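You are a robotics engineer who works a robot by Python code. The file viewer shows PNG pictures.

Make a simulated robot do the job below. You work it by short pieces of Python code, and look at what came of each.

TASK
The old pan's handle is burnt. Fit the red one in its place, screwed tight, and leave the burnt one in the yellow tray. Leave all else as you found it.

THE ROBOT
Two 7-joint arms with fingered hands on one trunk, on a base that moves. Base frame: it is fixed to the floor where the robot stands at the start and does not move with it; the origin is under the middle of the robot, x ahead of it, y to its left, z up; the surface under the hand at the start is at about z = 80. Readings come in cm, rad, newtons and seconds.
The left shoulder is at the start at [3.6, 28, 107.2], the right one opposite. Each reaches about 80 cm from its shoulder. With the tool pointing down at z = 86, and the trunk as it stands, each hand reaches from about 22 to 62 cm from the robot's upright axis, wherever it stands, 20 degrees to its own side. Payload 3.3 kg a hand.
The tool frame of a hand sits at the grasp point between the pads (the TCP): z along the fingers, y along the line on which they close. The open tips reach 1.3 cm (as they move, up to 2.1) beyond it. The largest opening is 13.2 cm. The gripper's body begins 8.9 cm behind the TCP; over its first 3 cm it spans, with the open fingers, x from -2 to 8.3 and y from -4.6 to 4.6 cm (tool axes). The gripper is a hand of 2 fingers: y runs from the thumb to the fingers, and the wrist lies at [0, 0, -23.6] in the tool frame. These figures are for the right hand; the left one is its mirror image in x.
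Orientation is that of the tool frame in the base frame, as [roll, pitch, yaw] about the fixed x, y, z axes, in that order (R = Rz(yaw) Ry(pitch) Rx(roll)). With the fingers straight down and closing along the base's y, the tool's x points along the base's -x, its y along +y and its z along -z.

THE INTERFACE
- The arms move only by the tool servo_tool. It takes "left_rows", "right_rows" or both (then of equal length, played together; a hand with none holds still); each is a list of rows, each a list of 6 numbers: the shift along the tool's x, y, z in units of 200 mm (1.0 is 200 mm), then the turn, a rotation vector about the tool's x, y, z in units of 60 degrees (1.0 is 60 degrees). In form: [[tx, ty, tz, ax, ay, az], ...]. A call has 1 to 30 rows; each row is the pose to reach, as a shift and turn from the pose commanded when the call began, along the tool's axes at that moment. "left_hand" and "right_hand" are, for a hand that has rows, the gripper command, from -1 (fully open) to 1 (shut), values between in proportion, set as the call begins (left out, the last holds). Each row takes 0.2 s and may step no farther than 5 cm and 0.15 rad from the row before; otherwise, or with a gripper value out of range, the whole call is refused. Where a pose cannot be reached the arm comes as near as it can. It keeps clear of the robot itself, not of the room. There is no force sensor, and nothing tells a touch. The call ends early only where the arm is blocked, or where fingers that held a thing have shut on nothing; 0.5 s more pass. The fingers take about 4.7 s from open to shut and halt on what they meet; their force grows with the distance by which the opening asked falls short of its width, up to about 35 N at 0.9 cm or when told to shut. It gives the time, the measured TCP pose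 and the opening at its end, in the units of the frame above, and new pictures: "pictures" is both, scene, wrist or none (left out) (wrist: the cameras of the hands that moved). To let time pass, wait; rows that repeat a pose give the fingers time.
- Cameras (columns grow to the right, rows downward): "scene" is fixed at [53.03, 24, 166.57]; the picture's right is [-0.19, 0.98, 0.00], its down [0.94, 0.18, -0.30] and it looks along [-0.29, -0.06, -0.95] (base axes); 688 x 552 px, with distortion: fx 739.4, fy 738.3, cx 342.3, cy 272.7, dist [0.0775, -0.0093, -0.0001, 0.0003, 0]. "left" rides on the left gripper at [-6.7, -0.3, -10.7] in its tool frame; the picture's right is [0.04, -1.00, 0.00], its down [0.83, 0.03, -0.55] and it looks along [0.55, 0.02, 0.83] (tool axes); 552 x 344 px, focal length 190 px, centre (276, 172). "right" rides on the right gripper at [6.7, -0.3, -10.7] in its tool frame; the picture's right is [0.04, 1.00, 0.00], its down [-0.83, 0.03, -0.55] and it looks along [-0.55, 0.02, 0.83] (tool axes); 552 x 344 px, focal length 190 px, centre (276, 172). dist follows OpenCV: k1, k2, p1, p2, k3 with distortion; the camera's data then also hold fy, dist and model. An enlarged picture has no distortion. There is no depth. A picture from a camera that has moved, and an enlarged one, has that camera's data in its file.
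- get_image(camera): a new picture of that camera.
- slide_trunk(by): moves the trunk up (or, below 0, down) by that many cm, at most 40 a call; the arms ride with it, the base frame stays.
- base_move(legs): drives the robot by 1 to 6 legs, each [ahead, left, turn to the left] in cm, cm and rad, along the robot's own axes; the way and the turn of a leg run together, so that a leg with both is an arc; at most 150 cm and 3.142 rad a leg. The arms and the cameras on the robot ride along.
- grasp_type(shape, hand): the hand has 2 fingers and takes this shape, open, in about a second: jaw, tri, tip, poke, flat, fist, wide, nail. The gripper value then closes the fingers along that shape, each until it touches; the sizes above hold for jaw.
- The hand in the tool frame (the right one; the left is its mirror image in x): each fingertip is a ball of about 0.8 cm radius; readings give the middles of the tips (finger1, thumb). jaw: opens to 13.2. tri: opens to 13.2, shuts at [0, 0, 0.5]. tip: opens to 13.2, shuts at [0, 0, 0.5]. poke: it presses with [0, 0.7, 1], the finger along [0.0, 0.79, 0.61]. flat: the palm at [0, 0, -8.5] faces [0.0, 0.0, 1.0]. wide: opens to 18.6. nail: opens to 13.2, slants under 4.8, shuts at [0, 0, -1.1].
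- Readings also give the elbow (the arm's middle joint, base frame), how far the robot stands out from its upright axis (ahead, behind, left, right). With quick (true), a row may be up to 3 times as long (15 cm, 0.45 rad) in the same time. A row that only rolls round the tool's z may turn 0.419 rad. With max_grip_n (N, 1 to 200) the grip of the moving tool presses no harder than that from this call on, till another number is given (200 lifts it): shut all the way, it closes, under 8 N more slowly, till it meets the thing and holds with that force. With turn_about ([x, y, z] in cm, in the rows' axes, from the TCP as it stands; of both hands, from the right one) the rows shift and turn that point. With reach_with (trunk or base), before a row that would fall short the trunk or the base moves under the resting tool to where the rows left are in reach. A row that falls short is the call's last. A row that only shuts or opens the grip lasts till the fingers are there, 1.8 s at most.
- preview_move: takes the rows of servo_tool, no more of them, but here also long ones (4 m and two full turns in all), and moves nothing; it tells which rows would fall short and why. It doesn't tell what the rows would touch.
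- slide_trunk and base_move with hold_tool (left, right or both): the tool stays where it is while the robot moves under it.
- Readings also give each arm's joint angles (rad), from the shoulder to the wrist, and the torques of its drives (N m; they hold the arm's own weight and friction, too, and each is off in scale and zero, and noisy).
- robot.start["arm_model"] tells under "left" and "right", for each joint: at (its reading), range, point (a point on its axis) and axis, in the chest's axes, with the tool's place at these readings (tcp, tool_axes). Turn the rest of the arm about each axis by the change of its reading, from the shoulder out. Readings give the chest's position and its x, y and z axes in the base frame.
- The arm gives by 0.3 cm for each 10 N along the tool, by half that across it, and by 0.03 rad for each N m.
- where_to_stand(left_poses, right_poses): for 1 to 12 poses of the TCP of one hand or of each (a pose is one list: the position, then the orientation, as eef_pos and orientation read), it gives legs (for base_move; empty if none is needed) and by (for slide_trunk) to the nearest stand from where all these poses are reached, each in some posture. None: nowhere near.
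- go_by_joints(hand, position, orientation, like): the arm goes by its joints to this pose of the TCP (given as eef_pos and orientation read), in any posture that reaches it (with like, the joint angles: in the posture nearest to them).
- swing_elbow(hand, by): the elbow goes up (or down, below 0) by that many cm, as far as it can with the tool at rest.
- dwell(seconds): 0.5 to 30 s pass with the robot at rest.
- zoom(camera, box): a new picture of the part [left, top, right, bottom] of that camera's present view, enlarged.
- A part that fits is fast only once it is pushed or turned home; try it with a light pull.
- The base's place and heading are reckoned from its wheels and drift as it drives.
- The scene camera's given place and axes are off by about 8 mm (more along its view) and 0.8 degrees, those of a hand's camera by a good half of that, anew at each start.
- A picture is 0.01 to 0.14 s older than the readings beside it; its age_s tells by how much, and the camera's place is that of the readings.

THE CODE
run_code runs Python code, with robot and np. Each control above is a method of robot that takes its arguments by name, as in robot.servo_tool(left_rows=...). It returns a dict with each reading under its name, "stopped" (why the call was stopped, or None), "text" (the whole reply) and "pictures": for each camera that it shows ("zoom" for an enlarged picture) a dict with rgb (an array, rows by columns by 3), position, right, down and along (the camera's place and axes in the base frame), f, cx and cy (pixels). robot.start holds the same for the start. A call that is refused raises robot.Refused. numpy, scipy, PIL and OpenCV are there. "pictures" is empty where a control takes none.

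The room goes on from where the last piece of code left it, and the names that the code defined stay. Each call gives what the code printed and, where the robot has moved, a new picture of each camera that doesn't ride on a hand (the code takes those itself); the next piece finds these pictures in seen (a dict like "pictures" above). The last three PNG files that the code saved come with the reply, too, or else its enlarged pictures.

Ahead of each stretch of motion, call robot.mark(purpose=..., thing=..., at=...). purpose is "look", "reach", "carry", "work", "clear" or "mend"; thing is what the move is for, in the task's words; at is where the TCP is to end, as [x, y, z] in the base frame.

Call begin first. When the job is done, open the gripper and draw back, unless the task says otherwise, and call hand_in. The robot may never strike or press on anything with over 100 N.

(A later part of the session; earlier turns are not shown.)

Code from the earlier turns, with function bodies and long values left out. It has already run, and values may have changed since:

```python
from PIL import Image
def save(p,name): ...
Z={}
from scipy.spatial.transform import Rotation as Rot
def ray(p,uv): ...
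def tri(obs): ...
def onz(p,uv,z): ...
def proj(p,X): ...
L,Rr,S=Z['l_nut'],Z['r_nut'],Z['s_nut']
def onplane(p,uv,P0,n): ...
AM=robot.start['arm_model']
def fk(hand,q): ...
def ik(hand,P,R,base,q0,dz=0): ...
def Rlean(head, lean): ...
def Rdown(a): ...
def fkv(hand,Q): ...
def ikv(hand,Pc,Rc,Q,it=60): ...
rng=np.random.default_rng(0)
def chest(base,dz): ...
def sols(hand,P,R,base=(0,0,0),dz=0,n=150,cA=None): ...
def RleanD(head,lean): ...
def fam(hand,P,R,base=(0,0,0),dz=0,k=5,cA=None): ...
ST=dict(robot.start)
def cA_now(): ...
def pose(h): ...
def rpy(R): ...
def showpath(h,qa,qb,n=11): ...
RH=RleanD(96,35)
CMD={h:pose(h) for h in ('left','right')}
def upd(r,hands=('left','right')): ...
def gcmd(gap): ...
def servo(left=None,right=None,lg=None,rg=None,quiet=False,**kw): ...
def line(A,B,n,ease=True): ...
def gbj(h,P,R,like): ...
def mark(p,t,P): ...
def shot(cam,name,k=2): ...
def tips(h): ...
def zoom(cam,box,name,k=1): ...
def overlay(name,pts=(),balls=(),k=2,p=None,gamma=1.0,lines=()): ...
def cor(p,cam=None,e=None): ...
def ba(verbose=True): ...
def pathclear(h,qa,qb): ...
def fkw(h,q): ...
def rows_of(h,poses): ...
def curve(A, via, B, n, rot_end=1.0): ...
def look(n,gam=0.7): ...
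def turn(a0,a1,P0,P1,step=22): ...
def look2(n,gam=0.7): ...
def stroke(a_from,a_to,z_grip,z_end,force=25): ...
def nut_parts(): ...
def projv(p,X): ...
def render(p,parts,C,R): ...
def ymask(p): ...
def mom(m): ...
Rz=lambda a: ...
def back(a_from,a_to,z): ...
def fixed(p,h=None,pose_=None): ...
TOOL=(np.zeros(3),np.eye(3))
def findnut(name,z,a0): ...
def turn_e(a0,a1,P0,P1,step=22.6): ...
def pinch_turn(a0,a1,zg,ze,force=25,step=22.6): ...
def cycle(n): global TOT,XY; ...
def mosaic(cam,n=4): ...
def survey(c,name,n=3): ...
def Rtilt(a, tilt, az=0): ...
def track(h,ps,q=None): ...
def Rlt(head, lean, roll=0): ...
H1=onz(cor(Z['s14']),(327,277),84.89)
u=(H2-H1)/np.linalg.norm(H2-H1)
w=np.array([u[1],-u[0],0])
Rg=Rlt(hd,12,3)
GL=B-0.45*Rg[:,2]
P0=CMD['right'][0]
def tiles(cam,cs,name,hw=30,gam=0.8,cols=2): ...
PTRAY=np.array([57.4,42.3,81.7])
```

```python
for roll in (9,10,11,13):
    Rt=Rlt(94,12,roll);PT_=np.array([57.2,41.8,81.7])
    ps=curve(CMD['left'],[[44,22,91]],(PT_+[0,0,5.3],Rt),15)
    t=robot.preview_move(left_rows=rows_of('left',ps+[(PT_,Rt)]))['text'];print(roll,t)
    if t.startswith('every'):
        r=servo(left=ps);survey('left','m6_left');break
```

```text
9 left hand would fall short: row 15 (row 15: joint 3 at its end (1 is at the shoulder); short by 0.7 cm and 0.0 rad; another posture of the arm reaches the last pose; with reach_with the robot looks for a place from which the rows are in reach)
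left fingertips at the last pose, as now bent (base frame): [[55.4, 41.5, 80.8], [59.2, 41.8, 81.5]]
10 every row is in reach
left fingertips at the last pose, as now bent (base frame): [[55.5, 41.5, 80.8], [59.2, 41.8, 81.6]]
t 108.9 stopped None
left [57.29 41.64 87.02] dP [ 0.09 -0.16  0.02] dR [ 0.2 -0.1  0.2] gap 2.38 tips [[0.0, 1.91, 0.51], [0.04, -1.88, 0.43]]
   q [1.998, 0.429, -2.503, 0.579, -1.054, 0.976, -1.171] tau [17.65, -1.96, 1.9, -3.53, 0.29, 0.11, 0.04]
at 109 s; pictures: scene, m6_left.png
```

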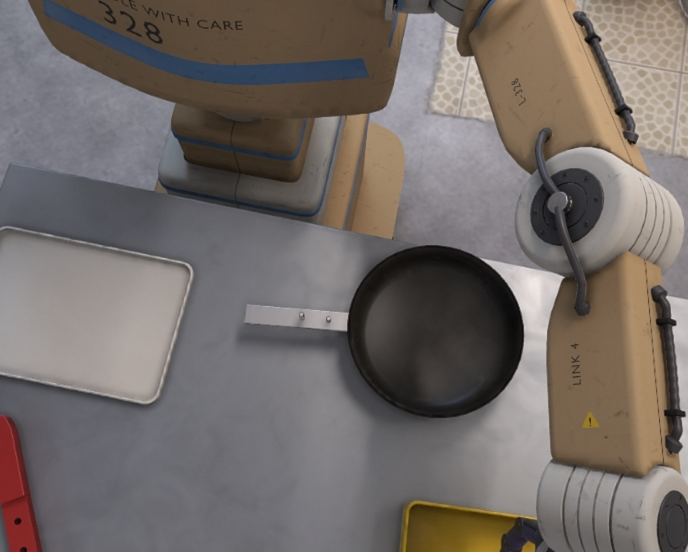

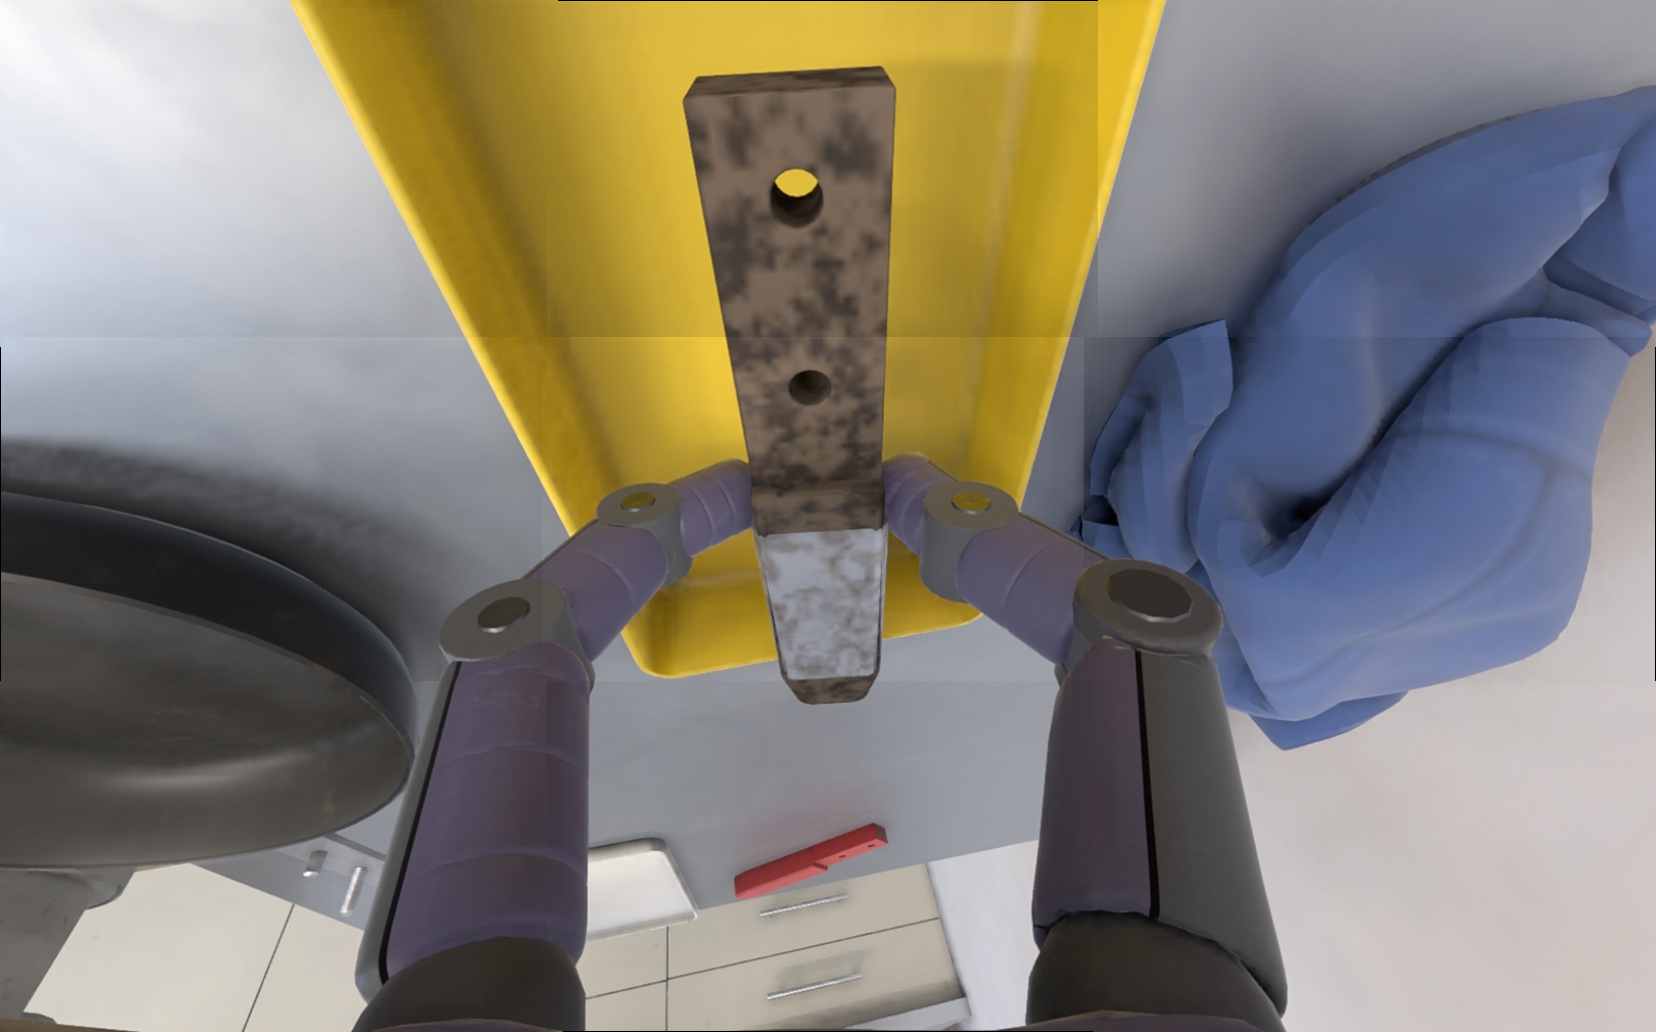

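```python
pt=fixed(Z['m6_left'],pose_=TOOL);p=fixed(Z['m6_left'])
KNK=[onplane(pt,uv,[-1.1,0,0],np.array([1.,0,0]))*[0,1,1] for uv in [(503,613),(638,502),(971,502),(1150,591)]]
print(KNK,[onplane(pt,uv,[-1.05,0,0],np.array([1.,0,0])) for uv in [(440,632),(1221,612)]])
print('rim near',[onz(p,uv,84) for uv in [(296,0),(572,525)]],'far',[onz(p,uv,84) for uv in [(1160,0),(1025,490)]],'end',[onz(p,uv,84) for uv in [(680,675),(950,626)]])
print('floor near',[onz(p,uv,80.3) for uv in [(410,0),(610,470)]],'far',[onz(p,uv,80.3) for uv in [(1020,0),(965,440)]])
for k in KNK:print(PT_+Rt@k)
# handle corners in the tool frame
HC=[Rg.T@(H1+a*u+b*w+[0,0,-1.3]-GL) for a in (4.2,-11.3) for b in (-1.35,1.35)]
for roll,x in ((10,57.2),(10,58),(11,58.3),(12,58.6)):
    R_=Rlt(94,12,roll);P_=np.array([x,41.8,81.9])
    print(roll,x,robot.preview_move(left_rows=rows_of('left',line(CMD['left'],(P_,R_),6)))['text'][:60],[round((P_+R_@c)[2],2) for c in HC],P_+R_@KNK[0])
```

```text
[array([-0.   ,  4.332, -4.367]), array([-0.   ,  3.208, -1.406]), array([-0.   , -2.927, -1.75 ]), array([-0.   , -4.951, -4.249])] [array([-1.05 ,  5.103, -4.672]), array([-1.05 , -5.733, -4.656])]
rim near [array([50.289, 49.661, 84.   ]), array([51.076, 39.102, 84.   ])] far [array([63.515, 49.952, 84.   ]), array([64.374, 38.654, 84.   ])] end [array([52.699, 30.735, 84.   ]), array([63.276, 31.544, 84.   ])]
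floor near [array([50.533, 49.481, 80.3  ]), array([51.478, 37.909, 80.3  ])] far [array([62.661, 49.747, 80.3  ]), array([63.915, 37.856, 80.3  ])]
[52.141 42.356 85.155]
[53.79  41.855 82.498]
[59.754 42.343 83.894]
[61.282 42.971 86.653]
10 57.2 every row is in reach
left fingertips at the last pose, as n [np.float64(80.3), np.float64(80.63), np.float64(80.3), np.float64(80.63)] [52.141 42.356 85.355]
10 58 every row is in reach
left fingertips at the last pose, as n [np.float64(80.3), np.float64(80.63), np.float64(80.3), np.float64(80.63)] [52.941 42.356 85.355]
11 58.3 every row is in reach
left fingertips at the last pose, as n [np.float64(80.28), np.float64(80.66), np.float64(80.28), np.float64(80.66)] [53.181 42.352 85.267]
12 58.6 every row is in reach
left fingertips at the last pose, as n [np.float64(80.26), np.float64(80.68), np.float64(80.26), np.float64(80.68)] [53.423 42.348 85.178]
at 109 s; pictures: scene
```

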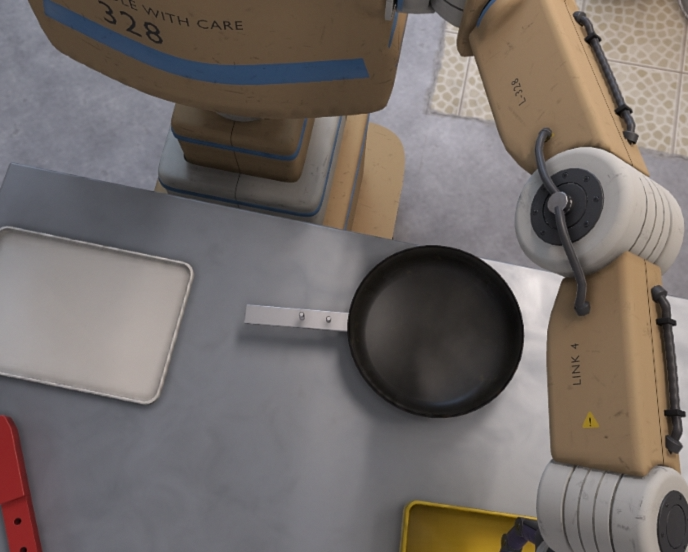

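```python
PT_=np.array([58,41.8,81.95])
r=servo(left=line(CMD['left'],(PT_,Rt),7))
if not r['stopped']:
    up=PT_-Rt[:,2]*7
    mark('clear','burnt handle',up)
    r=servo(left=[CMD['left']]+line(CMD['left'],(up,Rt),5),lg=4.0)
    shot('left','l18',1)
    for P,R in [([17,46,96],Rtilt(176,-20)),([19,44,94],Rtilt(176,-18)),([20,42,92],Rtilt(176,-16)),([21,40,92],Rtilt(176,-15))]:
        P=np.array(P,float);ps=curve(CMD['left'],[[48,43,96]],(P,R),20);track('left',ps)
        t=robot.preview_move(left_rows=rows_of('left',ps))['text'];print(t)
        if t.startswith('every'):
            mark('look','wing nut',P);r=servo(left=ps,lg=5.5);survey('left','m7_left');break
```

```text
t 110.6 stopped None
left [57.97 41.87 82.27] dP [-0.03  0.07  0.32] dR [0.  0.  0.4] gap 2.37 tips [[0.0, 1.91, 0.51], [0.04, -1.88, 0.43]]
   q [1.873, 0.422, -2.482, 0.522, -0.948, 0.949, -1.124] tau [15.18, -2.35, 1.52, -3.27, 0.47, 0.13, 0.07]
t 113.0 stopped None
left [56.94 42.77 87.69] dP [ 0.23 -0.4  -1.  ] dR [ 0.1 -0.2  0.1] gap 4.08 tips [[0.02, 2.88, 0.5], [0.06, -2.86, 0.54]]
   q [1.995, 0.424, -2.543, 0.522, -1.079, 1.031, -1.223] tau [16.5, -2.56, 1.41, -4.0, 0.36, 0.15, 0.07]
end q [ 2.97  0.84 -2.57  2.41 -1.47  0.88  0.96] err [0.298] elbow [ 11.  48. 127.]
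left hand would fall short: row 13, 14, 15, 16, 17, 18, 19, 20 (row 13: joint 3, 5 at its end (1 is at the shoulder); short by 2.8 cm and 0.087 rad; another posture of the arm reaches the last pose; with reach_with the robot looks for a place from which the rows are in reach)
left fingertips at the last pose, as now bent (base frame): [[16.8, 42.8, 94.4], [17.2, 48.6, 94.2]]
end q [ 2.95  0.89 -2.57  2.37 -1.47  0.82  0.94] err [0.198] elbow [ 11.  50. 125.]
left hand would fall short: row 14, 15, 16, 17, 18, 19, 20 (row 14: joint 3, 5 at its end (1 is at the shoulder); short by 1.4 cm and 0.052 rad; another posture of the arm reaches the last pose; with reach_with the robot looks for a place from which the rows are in reach)
left fingertips at the last pose, as now bent (base frame): [[18.8, 40.8, 92.4], [19.2, 46.6, 92.2]]
end q [ 2.91  0.95 -2.57  2.35 -1.47  0.76  0.93] err [0.103] elbow [ 11.  51. 124.]
left hand would fall short: row 16, 17, 18, 19, 20 (row 16: joint 3, 5 at its end (1 is at the shoulder); short by 0.9 cm and 0.035 rad; another posture of the arm reaches the last pose; with reach_with the robot looks for a place from which the rows are in reach)
left fingertips at the last pose, as now bent (base frame): [[19.8, 38.8, 90.4], [20.2, 44.6, 90.3]]
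end q [ 2.92  0.96 -2.57  2.31 -1.47  0.78  0.91] err [0.026] elbow [ 11.  51. 124.]
every row is in reach
left fingertips at the last pose, as now bent (base frame): [[20.8, 36.8, 90.4], [21.2, 42.6, 90.3]]
t 118.0 stopped None
left [21.67 39.7  90.78] dP [ 0.67 -0.3  -1.22] dR [-0.3 -0.4 -1.1] gap 5.42 tips [[0.05, 3.52, 0.53], [-0.02, -3.61, 0.41]]
   q [2.876, 0.99, -2.534, 2.306, -1.482, 0.742, 0.887] tau [6.31, -8.09, 3.78, -2.4, -0.21, 0.17, 0.01]
at 118 s; pictures: scene, l18.png, m7_left.png
```

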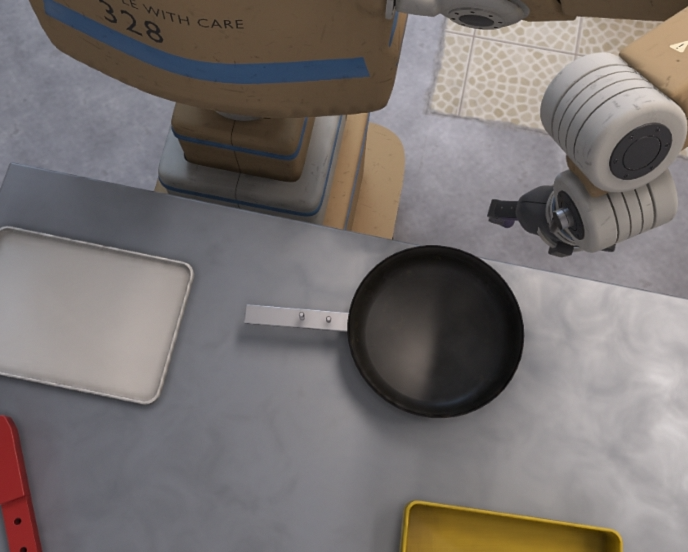

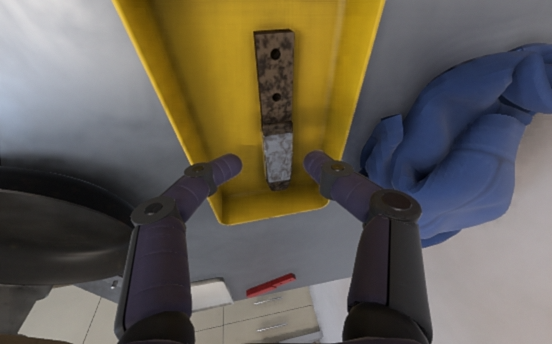

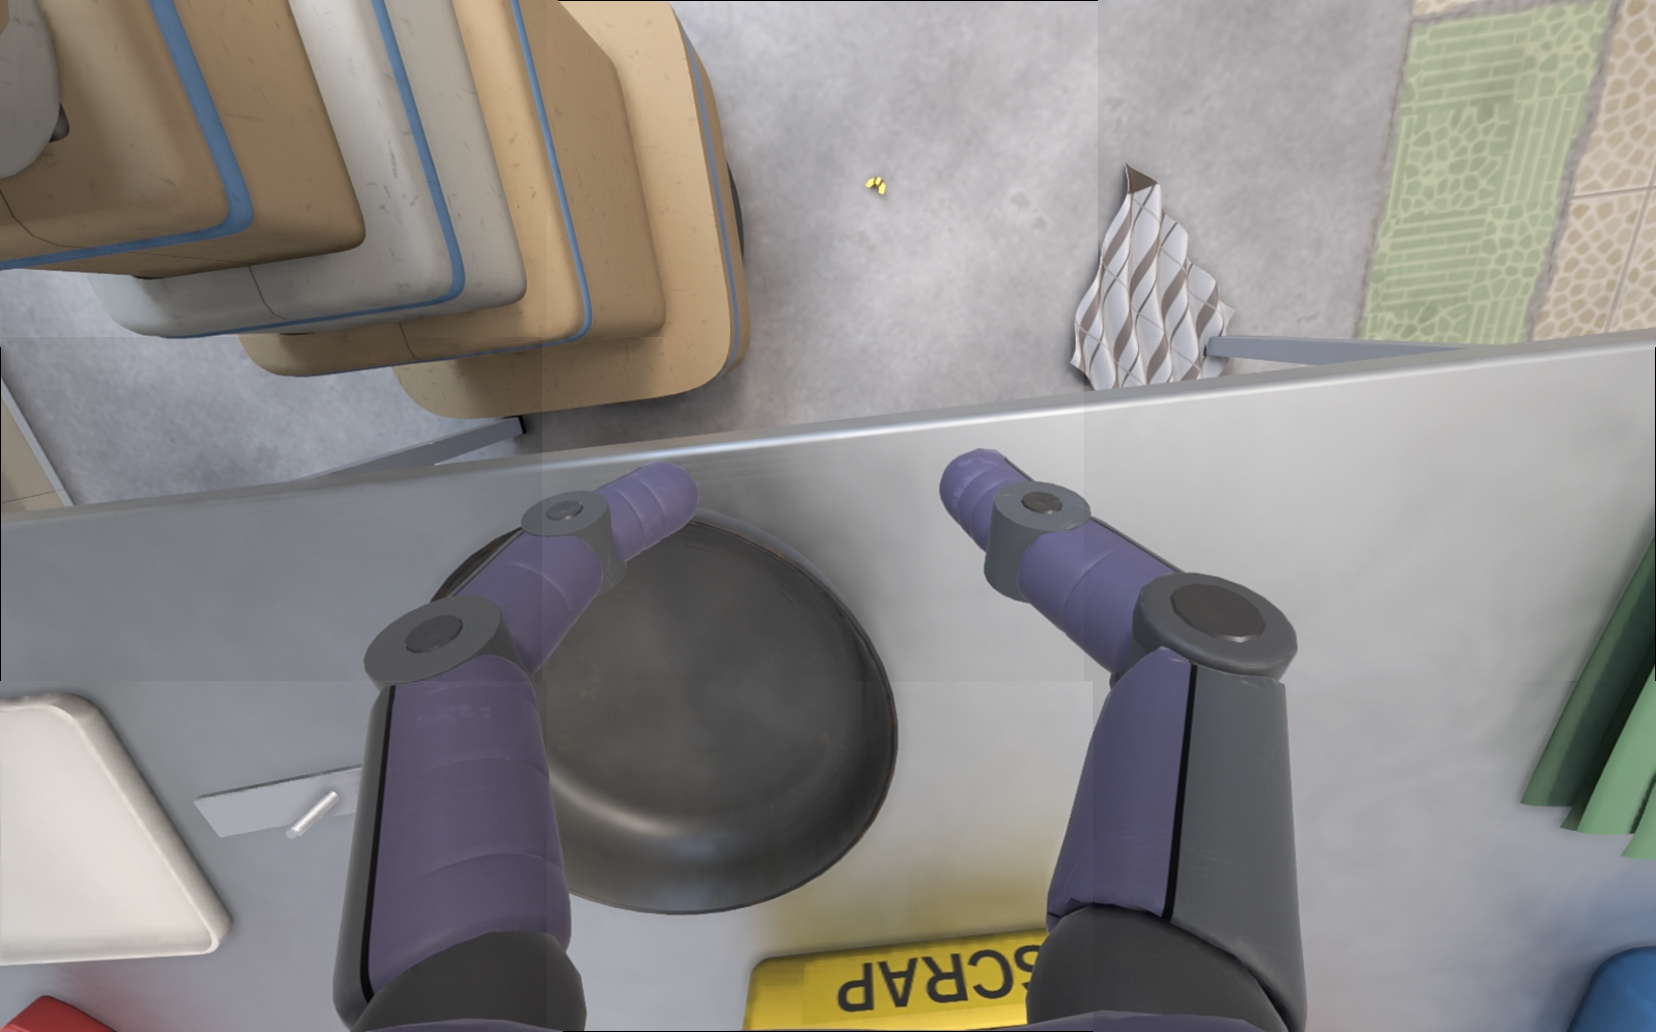

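```python
import re,ast
def resync(h):
    X=[];Y=[];t=np.array(ST[h+'_fingertips'])
    for i in range(10):
        s=rng.uniform(-1,1,3)*(60 if i<6 else 1)
        txt=robot.preview_move(**{h+'_rows':[[*map(float,s/20),0,0,0]]})['text']
        y=np.array(ast.literal_eval(re.search(h+r' fingertips at the last pose.*?: (\[\[.*?\]\])',txt).group(1)))
        X+=list(t+s);Y+=list(y)
    X=np.array(X);Y=np.array(Y);R=Rot.align_vectors(Y-Y.mean(0),X-X.mean(0))[0].as_matrix();P=Y.mean(0)-R@X.mean(0)
    print('resync',h,P,'was',CMD[h][0],'dR',np.degrees(Rot.from_matrix(R@CMD[h][1].T).as_rotvec()).round(2),'res',np.abs(X@R.T+P-Y).max().round(2));CMD[h]=(P,R)
resync('left');resync('right')
p=zoom('left',[262,43,322,81],'fl',2)
print(onz(cor(Z['m7_left']),(877,186),0.5))
fam_=fam
for P in ([4,38,1.6],[4,42,1.6],[12,38,1.6],[-4,38,1.6],[0,46,1.6]):
    for a in (0,90):
        print(P,a);fam('left',P,Rdown(a),dz=-35,k=3)
r=robot.where_to_stand(left_poses=[[0,46,1.6,*rpy(Rdown(90))]]);print(r['text'])
```

```text
resync left [21.916 39.614 90.818] was [21. 40. 92.] dR [-0.25 -0.72 -1.23] res 0.1
resync right [ 26.02  -40.057  90.895] was [ 26. -40.  91.] dR [0.16 0.05 0.03] res 0.06
[-1.04  47.484  0.5  ]
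[4, 38, 1.6] 0
       [-0.48  0.53 -0.34  1.28 -0.27 -0.55  2.29] 0.67 [-8. 42. 49.]
       [-0.48 -0.01  0.47  1.28 -0.33 -0.75  1.38] 0.39 [-10.  29.  46.]
       [ 0.46  0.74 -2.26  1.29  0.12 -0.48 -2.71] 0.3 [10. 46. 50.]
[4, 38, 1.6] 90
       [-0.    0.83 -1.4   1.3  -0.05 -0.46 -1.66] 1.15 [ 2. 47. 50.]
       [-0.44  0.59 -0.48  1.29 -0.24 -0.53 -2.3 ] 0.71 [-7. 43. 49.]
       [-0.42 -0.12  0.65  1.28 -0.3  -0.79  2.72] 0.28 [-9. 26. 46.]
[4, 42, 1.6] 0
       [-0.47  0.57 -0.28  1.2  -0.35 -0.47  2.29] 0.69 [-7. 43. 49.]
       [-0.44  0.07  0.56  1.19 -0.43 -0.73  1.39] 0.47 [-9. 31. 46.]
       [ 0.5  -0.11  2.25  1.2   0.38 -0.81 -0.98] 0.29 [14. 27. 45.]
[4, 42, 1.6] 90
       [ 0.01  0.88 -1.41  1.22 -0.06 -0.35 -1.65] 1.16 [ 2. 48. 51.]
       [-0.41  0.67 -0.5   1.21 -0.29 -0.43 -2.24] 0.74 [-6. 45. 50.]
       [-0.36 -0.07  0.8   1.2  -0.38 -0.81  2.66] 0.33 [-7. 28. 45.]
[12, 38, 1.6] 0
       [-0.31  0.42 -0.16  1.21 -0.42 -0.7   2.17] 0.82 [-4. 39. 46.]
       [-0.28 -0.04  0.5   1.23 -0.22 -0.89  1.26] 0.37 [-5. 28. 44.]
       [ 0.62  0.71 -2.21  1.24 -0.09 -0.38 -2.64] 0.36 [14. 45. 51.]
[12, 38, 1.6] 90
       [ 0.19  0.79 -1.37  1.23 -0.28 -0.45 -1.59] 1.19 [ 6. 47. 50.]
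       [-0.23  0.57 -0.46  1.21 -0.42 -0.61 -2.24] 0.76 [-2. 43. 47.]
       [-0.25 -0.09  0.59  1.24 -0.17 -0.91  2.69] 0.31 [-4. 27. 44.]
[-4, 38, 1.6] 0
       [-0.56  0.63 -0.63  1.26 -0.03 -0.4   2.44] 0.56 [-10.  44.  51.]
       [-0.67  0.1   0.32  1.24 -0.33 -0.52  1.56] 0.49 [-14.  31.  49.]
       [ 0.28  0.71 -2.31  1.24  0.34 -0.53 -2.75] 0.25 [ 6. 45. 49.]
[-4, 38, 1.6] 90
       [-0.11  0.81 -1.57  1.25  0.2  -0.44 -1.66] 1.0 [-1. 47. 50.]
       [-0.55  0.64 -0.66  1.26 -0.02 -0.4  -2.25] 0.6 [-9. 44. 51.]
       [-0.56 -0.13  0.72  1.23 -0.39 -0.63  2.71] 0.27 [-12.  26.  47.]
[0, 46, 1.6] 0
       [-0.51  0.65 -0.33  1.1  -0.32 -0.29  2.32] 0.64 [-8. 45. 51.]
       [-0.48  0.19  0.58  1.06 -0.53 -0.59  1.45] 0.59 [-10.  35.  47.]
       [ 0.36 -0.02  2.18  1.09  0.35 -0.88 -0.9 ] 0.38 [10. 30. 44.]
[0, 46, 1.6] 90
       [-0.06  0.9  -1.46  1.12  0.05 -0.21 -1.65] 1.08 [ 1. 49. 52.]
       [-0.45  0.73 -0.55  1.11 -0.24 -0.25 -2.22] 0.7 [-6. 46. 51.]
       [-0.36  0.    0.96  1.07 -0.49 -0.75  2.58] 0.41 [-7. 30. 45.]
legs: [[-7.5, 15.0, 0.0]]
by: -30.0
at 118 s; pictures: scene, fl.png
```

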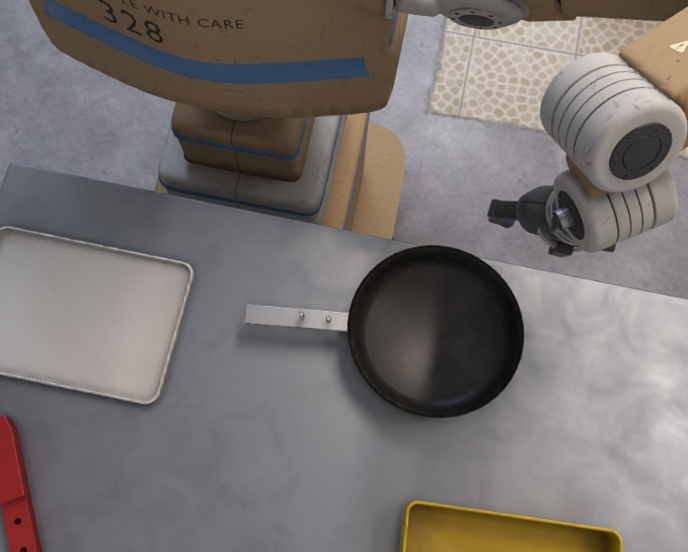

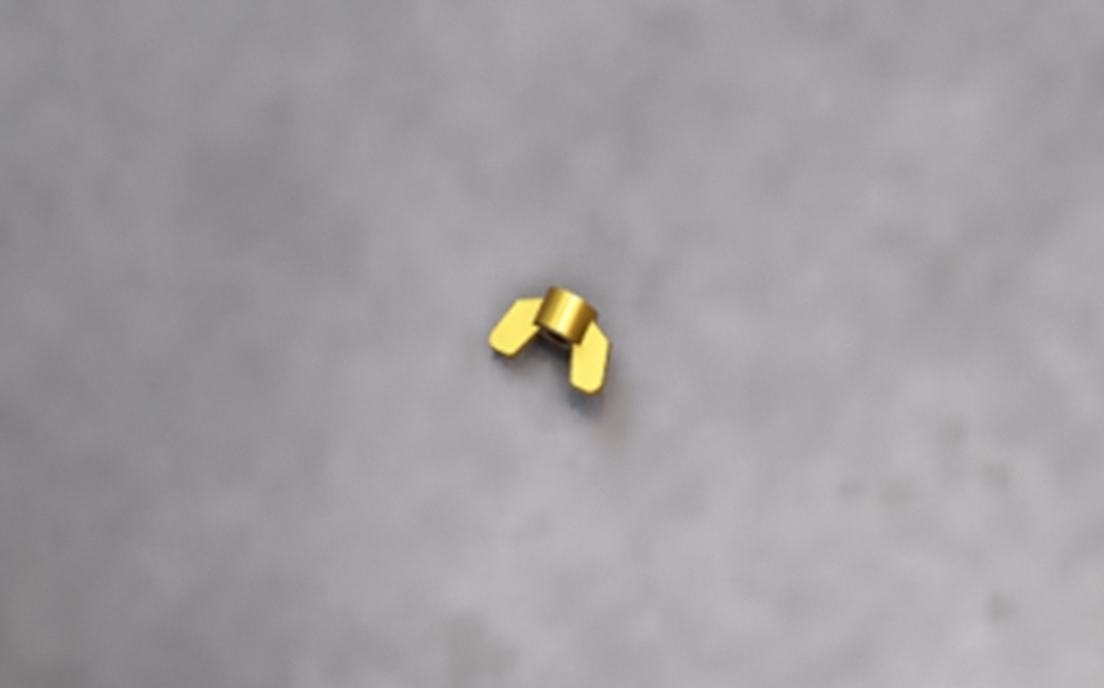

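```python
p=cor(Z['fl']);a_,b_=onz(p,(245,171.5),0.7),onz(p,(301,192),0.7);bo=onz(p,(287,148),0.75);print(a_,b_,bo,np.linalg.norm(a_-b_))
e=(a_+b_)/2-bo;print('axis az',np.degrees(np.arctan2(e[1],e[0])),np.degrees(np.arctan2(*(b_-a_)[[1,0]]))-90)
def spheres(h,Q,cA=None):
    c,A=cA or cA_now();p,r,pts,_=fkv(h,Q);S=[];rad=[]
    for s in (0.5,0.75,1):S.append(pts[:,1]+(pts[:,3]-pts[:,1])*s);rad.append(6.5)
    for s in (0.3,0.6,1):S.append(pts[:,3]+(pts[:,4]-pts[:,3])*s);rad.append(6)
    S.append(pts[:,5]);rad.append(6)
    sx=-1 if h=='left' else 1
    for t,k in (([0,0,-17],5),([0,0,-12],5.5),([7*sx,0,-10.7],2.2),([0,5.5,-4],1.5),([0,-5.5,-4],1.5),([0,3.5,0.6],1),([0,-3.5,0.6],1)):S.append(p+r@np.array(t,float));rad.append(k)
    return np.stack(S,1)@A.T+c,np.array(rad),p@A.T+c
def boxd(X,lo,hi):return np.linalg.norm(np.maximum(0,np.maximum(np.array(lo)-X,X-np.array(hi))),axis=-1)
def segcheck(qa,qb,cA=None):
    S,rad,tcp=spheres('left',np.linspace(qa,qb,25),cA)
    d=tcp[-1]-tcp[0];t=np.clip((tcp-tcp[0])@d/(d@d),0,1)
    return (boxd(S,[21,-26,76],[90,140,80])-rad).min(),(boxd(S,[23,20,80],[44,42,85])-rad).min(),np.linalg.norm(tcp-tcp[0]-t[:,None]*d,axis=1).max(),min(tcp[0,2],tcp[-1,2])-tcp[:,2].min(),np.linalg.norm(np.diff(tcp,axis=0),axis=1).sum()
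PF=np.array([-1,47.5,43.]);o=fam('left',PF,Rdown(242),cA=cA_now(),k=3);qf=o[0][0]
q0=np.array(ST['left_joint angles']);best=[]
for i in range(1500):
    qm=(q0+qf)/2+rng.uniform(-1,1,7)*[0.4,0.35,0.4,0.5,0.6,0.6,0]+[0,0.35,-0.1,-0.1,0,0,0]
    if qm[2]<-2.5:continue
    A_,B_=segcheck(q0,qm),segcheck(qm,qf)
    if min(A_[0],B_[0])>5 and min(A_[1],B_[1])>2.5 and max(A_[2],B_[2])<14 and max(A_[3],B_[3])<3:best.append((A_[4]+B_[4],qm,A_,B_))
best.sort(key=lambda x:x[0]);print(len(best))
for b in best[:3]:print(round(b[0]),b[1].round(2),np.round(b[2],1),np.round(b[3],1))
qm=best[0][1];showpath('left',q0,qm,5);showpath('left',qm,qf,5)
S,rad,_=spheres('right',np.array([ST['right_joint angles']]));print('right max y',(S[0,:,1]+rad).round(1),S[0,:,0].round(0))
```

```text
[-1.255 45.717  0.7  ] [ 0.063 48.518  0.7  ] [-2.034 47.98   0.75 ] 3.0953584846768143
axis az -30.96728063683211 -25.205212925522574
       [-0.12  1.15 -1.48  1.47  0.12 -0.31  1.01] 1.03 [ 1. 53. 93.]
       [-0.62  0.12  0.78  1.4  -0.79 -0.75 -0.49] 0.53 [-13.  33.  84.]
       [-0.67  0.98 -0.57  1.47 -0.16 -0.32  0.64] 0.49 [-6. 51. 93.]
0
Traceback (most recent call last):
  File "code65", line 26, in <module>
    qm=best[0][1];showpath('left',q0,qm,5);showpath('left',qm,qf,5)
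       ~~~~^^^
IndexError: list index out of range
at 118 s; pictures: none, as the robot has not moved
```

```python
print(np.round(segcheck(q0,q0+1e-3),1))
from scipy.optimize import minimize
rgL=np.array(AM['left']['range'])
def cost(x):
    qm=np.r_[x,0.95];A_,B_=segcheck(q0,qm),segcheck(qm,qf);c=A_[4]+B_[4]
    for s in (A_,B_):c+=20*max(0,6-s[0])+20*max(0,3-s[1])+10*max(0,s[2]-15)+20*max(0,s[3]-3)
    return c+500*(np.maximum(0,rgL[:,0]+.1-qm)+np.maximum(0,qm-rgL[:,1]+.1)).sum()+3*np.abs(qm-(q0+qf)/2).sum()
rs=[minimize(cost,((q0+qf)/2)[:6]+rng.uniform(-.6,.6,6),method='Powell',options={'maxfev':1500}) for i in range(6)]
rs.sort(key=lambda s:s.fun)
for s in rs[:4]:print(round(s.fun),s.x.round(2),np.round(segcheck(q0,np.r_[s.x,.95]),1),np.round(segcheck(np.r_[s.x,.95],qf),1))
qm=np.r_[rs[0].x,.95];showpath('left',q0,qm,5);showpath('left',qm,qf,5)
S,rad,_=spheres('right',np.array([ST['right_joint angles']]));print('right max y',(S[0,:,1]+rad).round(1),S[0,:,0].round(0),S[0,:,2].round(0))
```

```text
[9.4 4.6 0.  0.  0.1]
93 [ 1.38  2.27 -2.01  1.93 -1.35  1.69] [ 6.   3.7 10.1  3.  26.9] [ 6.6 10.9  3.6  0.  55.8]
96 [ 1.28  2.2  -1.94  2.04 -1.23  1.71] [ 6.   3.7  9.8  3.  27.9] [ 6.  10.   4.1  0.  58. ]
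100 [ 0.72  2.13 -1.46  1.78 -1.3   1.79] [ 6.2  3.  12.8  2.9 29.9] [ 6.5  9.   1.6  0.  56.3]
101 [ 1.79  2.47 -2.24  1.94 -1.37  1.45] [ 5.5  3.   7.   3.  22.4] [ 6.  11.   9.4  0.  56.1]
  tcp [22. 40. 91.] z [-0.25  0.   -0.97] wrist [ 28.  39. 114.] elbow [ 12.  51. 123.]
  tcp [15. 32. 88.] z [-0.53 -0.5  -0.69] wrist [ 28.  44. 104.] elbow [ 11.  55. 113.]
  tcp [12. 29. 90.] z [-0.46 -0.86 -0.22] wrist [23. 49. 95.] elbow [  5.  57. 106.]
  tcp [10. 31. 93.] z [-0.06 -0.99  0.12] wrist [12. 55. 90.] elbow [ -5.  56. 105.]
  tcp [ 8. 37. 95.] z [ 0.43 -0.89  0.15] wrist [-2. 58. 92.] elbow [-13.  52. 111.]
  tcp [ 8. 37. 95.] z [ 0.43 -0.89  0.15] wrist [-2. 58. 92.] elbow [-13.  52. 111.]
  tcp [ 5. 40. 80.] z [ 0.05 -0.91 -0.4 ] wrist [ 4. 61. 90.] elbow [ -4.  56. 112.]
  tcp [ 4. 45. 65.] z [-0.16 -0.64 -0.75] wrist [ 8. 60. 83.] elbow [  3.  57. 108.]
  tcp [ 4. 47. 51.] z [-0.12 -0.33 -0.94] wrist [ 7. 55. 74.] elbow [  5.  56. 100.]
  tcp [-1. 47. 43.] z [-0.  0. -1.] wrist [-1. 47. 67.] elbow [ 1. 53. 93.]
right max y [-33.  -38.7 -44.4 -39.8 -34.7 -27.9 -30.1 -32.2 -32.5 -42.9 -37.8 -37.8 -39.1 -39.1] [ 8. 10. 12. 15. 18. 22. 26. 26. 26. 26. 20. 31. 22. 29.] [115. 119. 123. 122. 121. 120. 114. 108. 103. 103.  95.  95.  90.  90.]
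at 118 s; pictures: none, as the robot has not moved
```

```python
def segcheck(qa,qb,cA=None):
    S,rad,tcp=spheres('left',np.linspace(qa,qb,21),cA);dz=(cA or cA_now())[0][2]-107.25
    d=tcp[-1]-tcp[0];t=np.clip((tcp-tcp[0])@d/(d@d),0,1)
    body=min((boxd(S[:,5:],[-13,-23,83+dz],[15,23,125+dz])-rad[5:]).min(),(boxd(S[:,5:],[-5,20,99+dz],[11,35,115+dz])-rad[5:]).min(),(boxd(S[:,3:],[-17,-18,0],[17,18,85+dz])-rad[3:]).min())
    return (boxd(S,[21,-26,76],[90,140,80])-rad).min(),(boxd(S,[23,20,80],[44,42,85])-rad).min(),np.linalg.norm(tcp-tcp[0]-t[:,None]*d,axis=1).max(),min(tcp[0,2],tcp[-1,2])-tcp[:,2].min(),np.linalg.norm(np.diff(tcp,axis=0),axis=1).sum(),body
def plan2(q0,qf,n=6,cA=None):
    q7=(q0[6]+qf[6])/2
    def cost(x):
        qm=np.r_[x,q7];A_,B_=segcheck(q0,qm,cA),segcheck(qm,qf,cA);c=A_[4]+B_[4]
        for s in (A_,B_):c+=20*max(0,6-s[0])+20*max(0,3.5-s[1])+10*max(0,s[2]-15)+20*max(0,s[3]-3)+20*max(0,7-s[5])
        return c+500*(np.maximum(0,rgL[:,0]+.1-qm)+np.maximum(0,qm-rgL[:,1]+.1)).sum()+8*np.abs(qm-(q0+qf)/2).sum()+100*np.maximum(0,np.abs(np.r_[qm-q0,qm-qf])-2.1).sum()
    rs=[minimize(cost,((q0+qf)/2)[:6]+rng.uniform(-.7,.7,6),method='Powell',options={'maxfev':1500}) for i in range(n)]
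    rs.sort(key=lambda s:s.fun)
    for s in rs[:3]:print(round(s.fun),s.x.round(2),np.round(segcheck(q0,np.r_[s.x,q7],cA),1),np.round(segcheck(np.r_[s.x,q7],qf,cA),1))
    qm=np.r_[rs[0].x,q7];showpath('left',q0,qm,5);showpath('left',qm,qf,5);return qm
qm=plan2(q0,qf,10)
```

```text
247 [ 1.4   1.69 -2.47  2.41 -1.37  0.24] [ 3.4  1.   8.3  3.  44.8  5.1] [ 6.   8.4  4.5  0.  43.   7. ]
256 [ 1.57  1.92 -2.47  2.3  -1.37  0.38] [ 3.1  0.8  6.8  1.1 40.4  5. ] [ 6.1 11.   4.3  0.  40.9  7. ]
292 [ 1.25  2.   -2.45  2.27 -1.09  0.33] [ 2.3  0.   8.5  2.  45.5  5. ] [ 9.6 14.9  5.6  0.  42.7  7. ]
  tcp [22. 40. 91.] z [-0.25  0.   -0.97] wrist [ 28.  39. 114.] elbow [ 12.  51. 123.]
  tcp [16. 39. 83.] z [-0.48 -0.11 -0.87] wrist [ 27.  41. 103.] elbow [ 14.  54. 116.]
  tcp [ 6. 37. 77.] z [-0.66 -0.22 -0.72] wrist [22. 42. 94.] elbow [ 12.  56. 109.]
  tcp [-5. 36. 76.] z [-0.78 -0.32 -0.55] wrist [13. 43. 89.] elbow [  7.  57. 105.]
  tcp [-16.  35.  79.] z [-0.84 -0.39 -0.36] wrist [ 4. 44. 87.] elbow [  2.  57. 105.]
  tcp [-16.  35.  79.] z [-0.84 -0.39 -0.36] wrist [ 4. 44. 87.] elbow [  2.  57. 105.]
  tcp [-11.  36.  68.] z [-0.69 -0.39 -0.61] wrist [ 5. 46. 82.] elbow [  5.  57. 104.]
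  tcp [-6. 39. 57.] z [-0.48 -0.33 -0.82] wrist [ 6. 47. 77.] elbow [  6.  56. 101.]
  tcp [-1. 42. 48.] z [-0.22 -0.22 -0.95] wrist [ 4. 47. 71.] elbow [ 5. 55. 96.]
  tcp [-1. 47. 43.] z [-0.  0. -1.] wrist [-1. 47. 67.] elbow [ 1. 53. 93.]
at 118 s; pictures: none, as the robot has not moved
```

```python
def plan2(q0,qf,seeds,cA=None):
    q7=(q0[6]+qf[6])/2
    def cost(x):
        qm=np.r_[x,q7];A_,B_=segcheck(q0,qm,cA),segcheck(qm,qf,cA);c=0.5*(A_[4]+B_[4])
        for s in (A_,B_):c+=20*max(0,5.5-s[0])+20*max(0,3.5-s[1])+10*max(0,s[2]-15)+20*max(0,s[3]-3)+20*max(0,5-s[5])
        return c+500*(np.maximum(0,rgL[:,0]+.1-qm)+np.maximum(0,qm-rgL[:,1]+.1)).sum()+5*np.abs(qm-(q0+qf)/2).sum()+100*np.maximum(0,np.abs(np.r_[qm-q0,qm-qf])-2.1).sum()
    rs=[minimize(cost,np.array(s),method='Nelder-Mead',options={'maxfev':1500,'initial_simplex':np.array(s)+np.r_[np.zeros((1,6)),0.25*np.eye(6)]}) for s in seeds]
    rs.sort(key=lambda s:s.fun)
    for s in rs:print(round(s.fun),s.x.round(2),np.round(segcheck(q0,np.r_[s.x,q7],cA),1),np.round(segcheck(np.r_[s.x,q7],qf,cA),1))
    qm=np.r_[rs[0].x,q7];showpath('left',q0,qm,5);showpath('left',qm,qf,5);return qm
qm=plan2(q0,qf,[[1.5,1.5,-2.45,0.9,-1.2,0.7],[1.8,1.6,-2.45,0.6,-1,0.8],[1.3,1.9,-2.4,1.4,-1.2,0.8],[1.2,2.0,-2.3,1.6,-1.3,1.0]])
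```

```text
120 [ 1.49  2.36 -2.19  1.98 -1.37  1.32] [ 5.5  2.5  6.5  2.2 25.4  2.8] [ 7.5 15.   7.6  0.  51.8  5.9]
133 [ 1.24  2.45 -2.07  2.01 -1.37  1.19] [ 5.   2.2  8.1  3.  31.   3.1] [ 8.8 16.5  9.9  0.  52.3  5. ]
135 [ 1.16  2.37 -1.95  1.98 -1.37  1.19] [ 4.9  1.9  8.9  3.  31.   3.3] [ 8.3 16.2  8.3  0.  50.   6.7]
294 [ 1.38  1.8  -2.34  0.74 -1.36  1.42] [-1.5 -1.   9.7  1.2 43.9  6.1] [ 6.  17.   9.   0.  42.6 21.1]
  tcp [22. 40. 91.] z [-0.25  0.   -0.97] wrist [ 28.  39. 114.] elbow [ 12.  51. 123.]
  tcp [16. 33. 86.] z [-0.49 -0.46 -0.74] wrist [ 27.  44. 104.] elbow [ 11.  56. 113.]
  tcp [11. 30. 86.] z [-0.44 -0.82 -0.35] wrist [21. 49. 94.] elbow [  4.  57. 105.]
  tcp [ 7. 30. 86.] z [-0.11 -0.99 -0.07] wrist [10. 53. 88.] elbow [ -6.  55. 103.]
  tcp [ 3. 33. 88.] z [ 0.34 -0.94 -0.06] wrist [-5. 55. 89.] elbow [-15.  50. 109.]
  tcp [ 3. 33. 88.] z [ 0.34 -0.94 -0.06] wrist [-5. 55. 89.] elbow [-15.  50. 109.]
  tcp [ 0. 41. 76.] z [-0.03 -0.81 -0.58] wrist [ 1. 60. 89.] elbow [ -7.  55. 112.]
  tcp [ 1. 49. 63.] z [-0.21 -0.49 -0.85] wrist [ 6. 60. 84.] elbow [  2.  57. 109.]
  tcp [ 3. 50. 51.] z [-0.13 -0.23 -0.96] wrist [ 6. 55. 74.] elbow [  5.  56. 101.]
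  tcp [-1. 47. 43.] z [-0.  0. -1.] wrist [-1. 47. 67.] elbow [ 1. 53. 93.]
at 118 s; pictures: none, as the robot has not moved
```

```python
mark('mend','wing nut',[-1.3,47.5,1.6])
r=robot.base_move(legs=[[-15,5,0]]);upd(r,[]);print(r['text']);resync('left');resync('right')
def segcheck(qa,qb,cA=None):
    S,rad,tcp=spheres('left',np.linspace(qa,qb,21),cA);c=(cA or cA_now())[0];dz=c[2]-107.25;Sb=S-[c[0]-2,c[1],0]
    d=tcp[-1]-tcp[0];t=np.clip((tcp-tcp[0])@d/(d@d),0,1)
    body=min((boxd(Sb[:,5:],[-13,-23,83+dz],[15,23,125+dz])-rad[5:]).min(),(boxd(Sb[:,5:],[-5,20,99+dz],[11,35,115+dz])-rad[5:]).min(),(boxd(Sb[:,3:],[-17,-18,0],[17,18,85+dz])-rad[3:]).min())
    return (boxd(S,[21,-26,76],[90,140,80])-rad).min(),(boxd(S,[23,20,80],[44,42,85])-rad).min(),np.linalg.norm(tcp-tcp[0]-t[:,None]*d,axis=1).max(),min(tcp[0,2],tcp[-1,2])-tcp[:,2].min(),np.linalg.norm(np.diff(tcp,axis=0),axis=1).sum(),body
PF=np.array([-1.3,47.5,42.]);o=fam('left',PF,Rdown(243),cA=cA_now(),k=3);qf=o[0][0];q0=np.array(ST['left_joint angles'])
print(np.round(segcheck(q0,qf),1));showpath('left',q0,qf,7)
qm=plan2(q0,qf,[((q0+qf)/2)[:6],[1.4,1.5,-2.3,2.2,-1.1,0.24]])
```

```text
t 119.8 stopped None
time: 119.8
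left_eef_pos: [7.03, 44.49, 90.93]
left_orientation: [3.119, 0.253, -0.093]
left_finger_gap: 5.42
left_shape: jaw
left_fingertips: [[0.05, 3.52, 0.53], [-0.02, -3.61, 0.41]]
left_joint angles: [2.878, 0.99, -2.534, 2.304, -1.482, 0.742, 0.887]
left_joint torques: [6.6, -7.29, 3.82, -2.48, -0.22, 0.15, 0.03]
left_elbow: [-3.36, 56.55, 122.95]
right_eef_pos: [11.04, -34.9, 90.96]
right_orientation: [3.141, -0.175, -1.572]
right_finger_gap: 5.55
right_shape: jaw
right_fingertips: [[-0.01, 3.56, 0.48], [-0.02, -3.61, 0.53]]
right_joint angles: [2.834, 0.949, -2.37, 2.457, -1.459, 0.522, -0.34]
right_joint torques: [7.16, -4.94, 3.48, -3.32, -0.22, -0.14, 0.06]
right_elbow: [-2.39, -45.57, 123.78]
trunk travel left (down, up): [-35.4, 40.6]
robot x, y, heading: [-14.44, 5.34, 0.001]
stands out: [33.3, 29.8, 58.9, 57.7]
chest position: [-12.79, 4.95, 107.28]
chest axes: [[0.9971, 0.0001, -0.0761], [-0.0001, 1.0, -0.0002], [0.0761, 0.0002, 0.9971]]
resync left [ 7.061 44.629 90.843] was [21.916 39.614 90.818] dR [0.03 0.18 0.01] res 0.11
resync right [ 11.102 -35.051  90.863] was [ 26.02  -40.057  90.895] dR [-0.21 -0.08 -0.12] res 0.07
       [ 0.12  1.01 -1.19  1.46 -0.4  -0.46  1.07] 1.06 [-9. 56. 90.]
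       [-0.34  0.71 -0.26  1.43 -0.65 -0.66  0.54] 0.81 [-18.  51.  85.]
       [-0.35  0.13  0.53  1.43 -0.63 -1.02 -0.37] 0.53 [-21.  38.  80.]
[-3.4 -1.8 21.6  0.  69.5  6.2]
  tcp [ 7. 44. 91.] z [-0.25  0.   -0.97] wrist [ 13.  44. 114.] elbow [ -3.  56. 123.]
  tcp [13. 40. 84.] z [-0.21 -0.12 -0.97] wrist [ 18.  42. 107.] elbow [  3.  56. 118.]
  tcp [16. 34. 76.] z [-0.17 -0.28 -0.95] wrist [20. 41. 99.] elbow [  6.  56. 112.]
  tcp [18. 31. 68.] z [-0.09 -0.4  -0.91] wrist [20. 41. 89.] elbow [  7.  56. 104.]
  tcp [17. 32. 58.] z [ 0.02 -0.41 -0.91] wrist [16. 41. 80.] elbow [ 4. 56. 97.]
  tcp [11. 37. 49.] z [ 0.07 -0.28 -0.96] wrist [ 9. 44. 72.] elbow [-2. 56. 92.]
  tcp [-1. 48. 42.] z [-0.  0. -1.] wrist [-1. 47. 66.] elbow [-9. 56. 90.]
32 [ 1.5   1.35 -2.12  2.   -1.01  0.14] [ 5.5  6.1  5.   0.  29.6  6.2] [ 5.8  9.5  6.4  0.  27.4 13.5]
33 [ 1.5   1.4  -2.05  2.04 -1.    0.14] [ 5.5  6.1  4.9  0.  28.2  6.2] [ 5.5  9.2  6.5  0.  29.1 12.9]
  tcp [ 7. 44. 91.] z [-0.25  0.   -0.97] wrist [ 13.  44. 114.] elbow [ -3.  56. 123.]
  tcp [ 8. 42. 85.] z [-0.29 -0.13 -0.95] wrist [ 15.  45. 107.] elbow [  0.  58. 118.]
  tcp [ 8. 40. 78.] z [-0.3  -0.25 -0.92] wrist [15. 46. 99.] elbow [  1.  59. 113.]
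  tcp [ 6. 40. 71.] z [-0.3  -0.32 -0.9 ] wrist [13. 48. 92.] elbow [ -0.  60. 108.]
  tcp [ 2. 43. 64.] z [-0.28 -0.32 -0.9 ] wrist [ 9. 50. 86.] elbow [ -3.  61. 105.]
  tcp [ 2. 43. 64.] z [-0.28 -0.32 -0.9 ] wrist [ 9. 50. 86.] elbow [ -3.  61. 105.]
  tcp [ 5. 43. 59.] z [-0.17 -0.28 -0.94] wrist [ 9. 49. 81.] elbow [ -2.  60. 101.]
  tcp [ 6. 43. 53.] z [-0.07 -0.23 -0.97] wrist [ 8. 48. 76.] elbow [-2. 59. 97.]
  tcp [ 5. 44. 47.] z [-0.   -0.15 -0.99] wrist [ 5. 47. 70.] elbow [-5. 57. 93.]
  tcp [-1. 48. 42.] z [-0.  0. -1.] wrist [-1. 47. 66.] elbow [-9. 56. 90.]
at 120 s; pictures: scene
```

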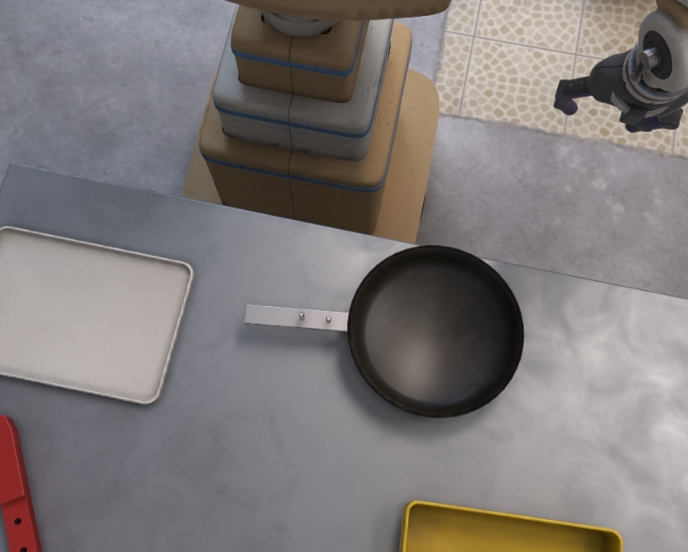

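```python
q_up=q0.copy();qm=np.array([1.5,1.4,-2.15,2.05,-1.0,0.14,0.97]);print(np.round(segcheck(q0,qm),1),np.round(segcheck(qm,qf),1))
P,R=fkw('left',qm);r=gbj('left',P,R,qm)
if not r['stopped']:
    print(np.round(segcheck(np.array(ST['left_joint angles']),qf),1))
    r=gbj('left',PF,Rdown(243),qf)
    shot('left','l19')
    S,rad,_=spheres('right',np.array([ST['right_joint angles']]));print('right clearance',min((boxd(S-[0,0,d],[20.3,-25.5,0],[90,140,80])-rad).min() for d in range(0,36)))
```

```text
[ 6.7  7.1  5.   0.  29.8  6.2] [ 6.9 10.7  6.5  0.  27.7 12.5]
t 122.4 stopped None
left [-0.21 42.13 64.77] dP [-0.01  0.05 -0.01] dR [-0.2  0.   0. ] gap 5.42 tips [[0.05, 3.52, 0.53], [-0.02, -3.61, 0.41]]
   q [1.497, 1.405, -2.138, 2.063, -1.007, 0.136, 0.977] tau [6.03, 1.32, 3.28, 1.47, -0.25, 0.34, 0.11]
[ 7.1 10.8  6.5  0.  28.  12.2]
t 125.0 stopped None
left [-1.28 47.63 42.04] dP [0.02 0.13 0.04] dR [-0.1  0.2  0.2] gap 5.44 tips [[0.05, 3.52, 0.53], [-0.02, -3.61, 0.41]]
   q [0.134, 1.016, -1.22, 1.475, -0.4, -0.466, 1.094] tau [2.84, 8.41, 1.91, 1.22, -0.16, -0.05, 0.08]
right clearance 5.037674755744037
at 125 s; pictures: scene, l19.png
```

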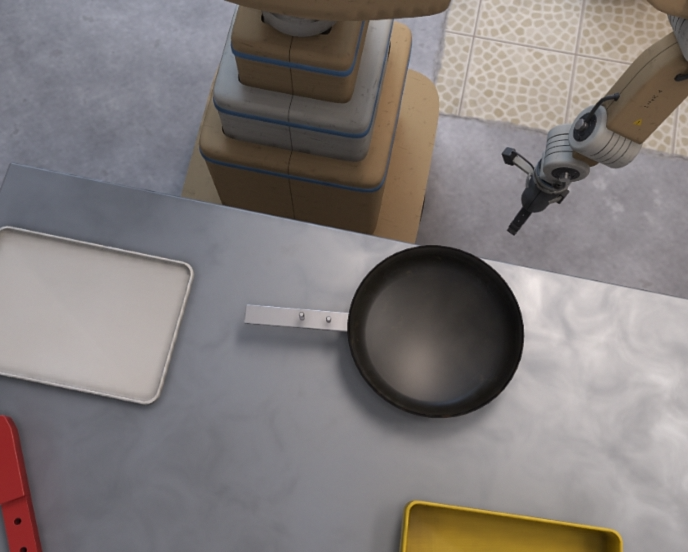

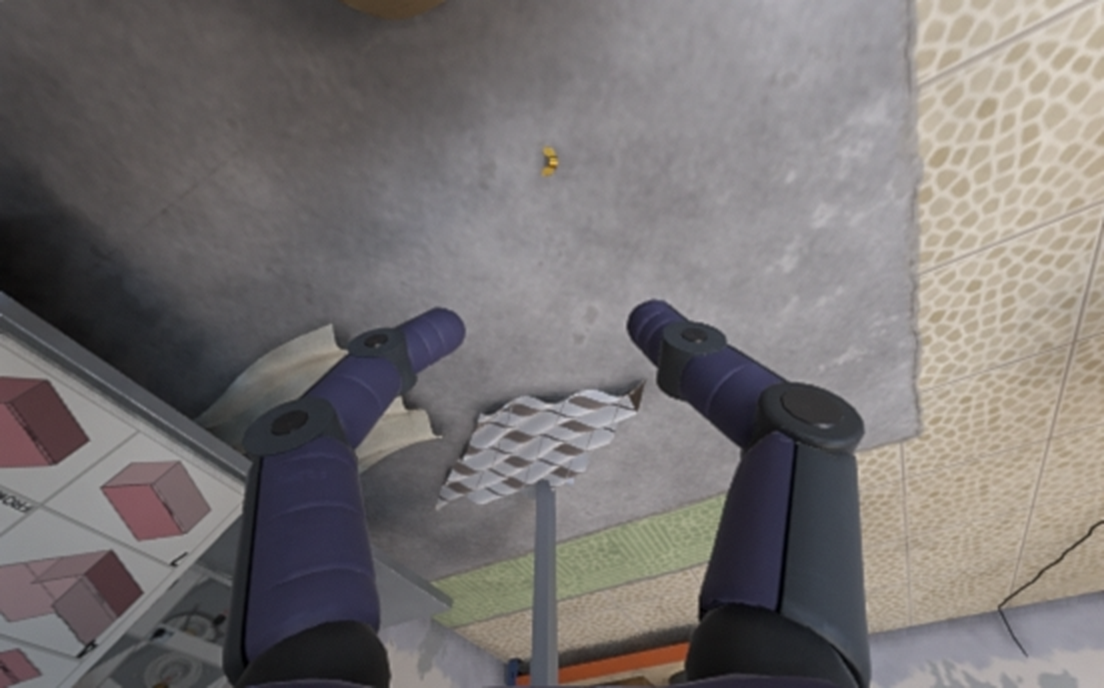

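```python
zoom('left',[245,62,305,100],'f1');Z['f1']['cmd']=CMD['left']
r=robot.slide_trunk(by=-34.5);upd(r,[]);resync('left');resync('right');upd(r)
c=proj(fixed(Z['l19'],'left'),[-1.2,47.5,0.7]);print(c)
zoom('left',[c[0]-30,c[1]-19,c[0]+30,c[1]+19],'f2',2);Z['f2']['cmd']=CMD['left']
```

```text
t 129.9 stopped None
resync left [-1.315 47.492  7.474] was [-1.3 47.5 42. ] dR [-0.01  0.01 -0.  ] res 0.1
resync right [ 11.316 -35.037  50.481] was [ 11.102 -35.051  90.863] dR [ 0.03 16.71  0.  ] res 0.06
t 129.9 stopped None
left [-1.39 47.51  7.55] dP [-0.08  0.02  0.08] dR [-0.2  0.2  0.2] gap 5.44 tips [[0.05, 3.52, 0.53], [-0.02, -3.61, 0.41]]
   q [-0.035, 0.974, -0.714, 1.574, -0.314, -0.529, 0.808] tau [-0.54, 7.22, 1.26, 1.51, -0.14, 0.07, 0.06]
right [ 11.39 -34.97  50.55] dP [0.07 0.07 0.07] dR [-0.2 -0.1  0. ] gap 5.55 tips [[-0.01, 3.56, 0.48], [-0.02, -3.61, 0.53]]
   q [2.948, 0.974, -2.374, 2.522, -1.461, 0.546, -0.304] tau [7.59, -5.23, 2.88, -2.27, -0.38, 0.04, -0.04]
[272.098 131.05 ]
at 130 s; pictures: scene, f1.png, f2.png
```

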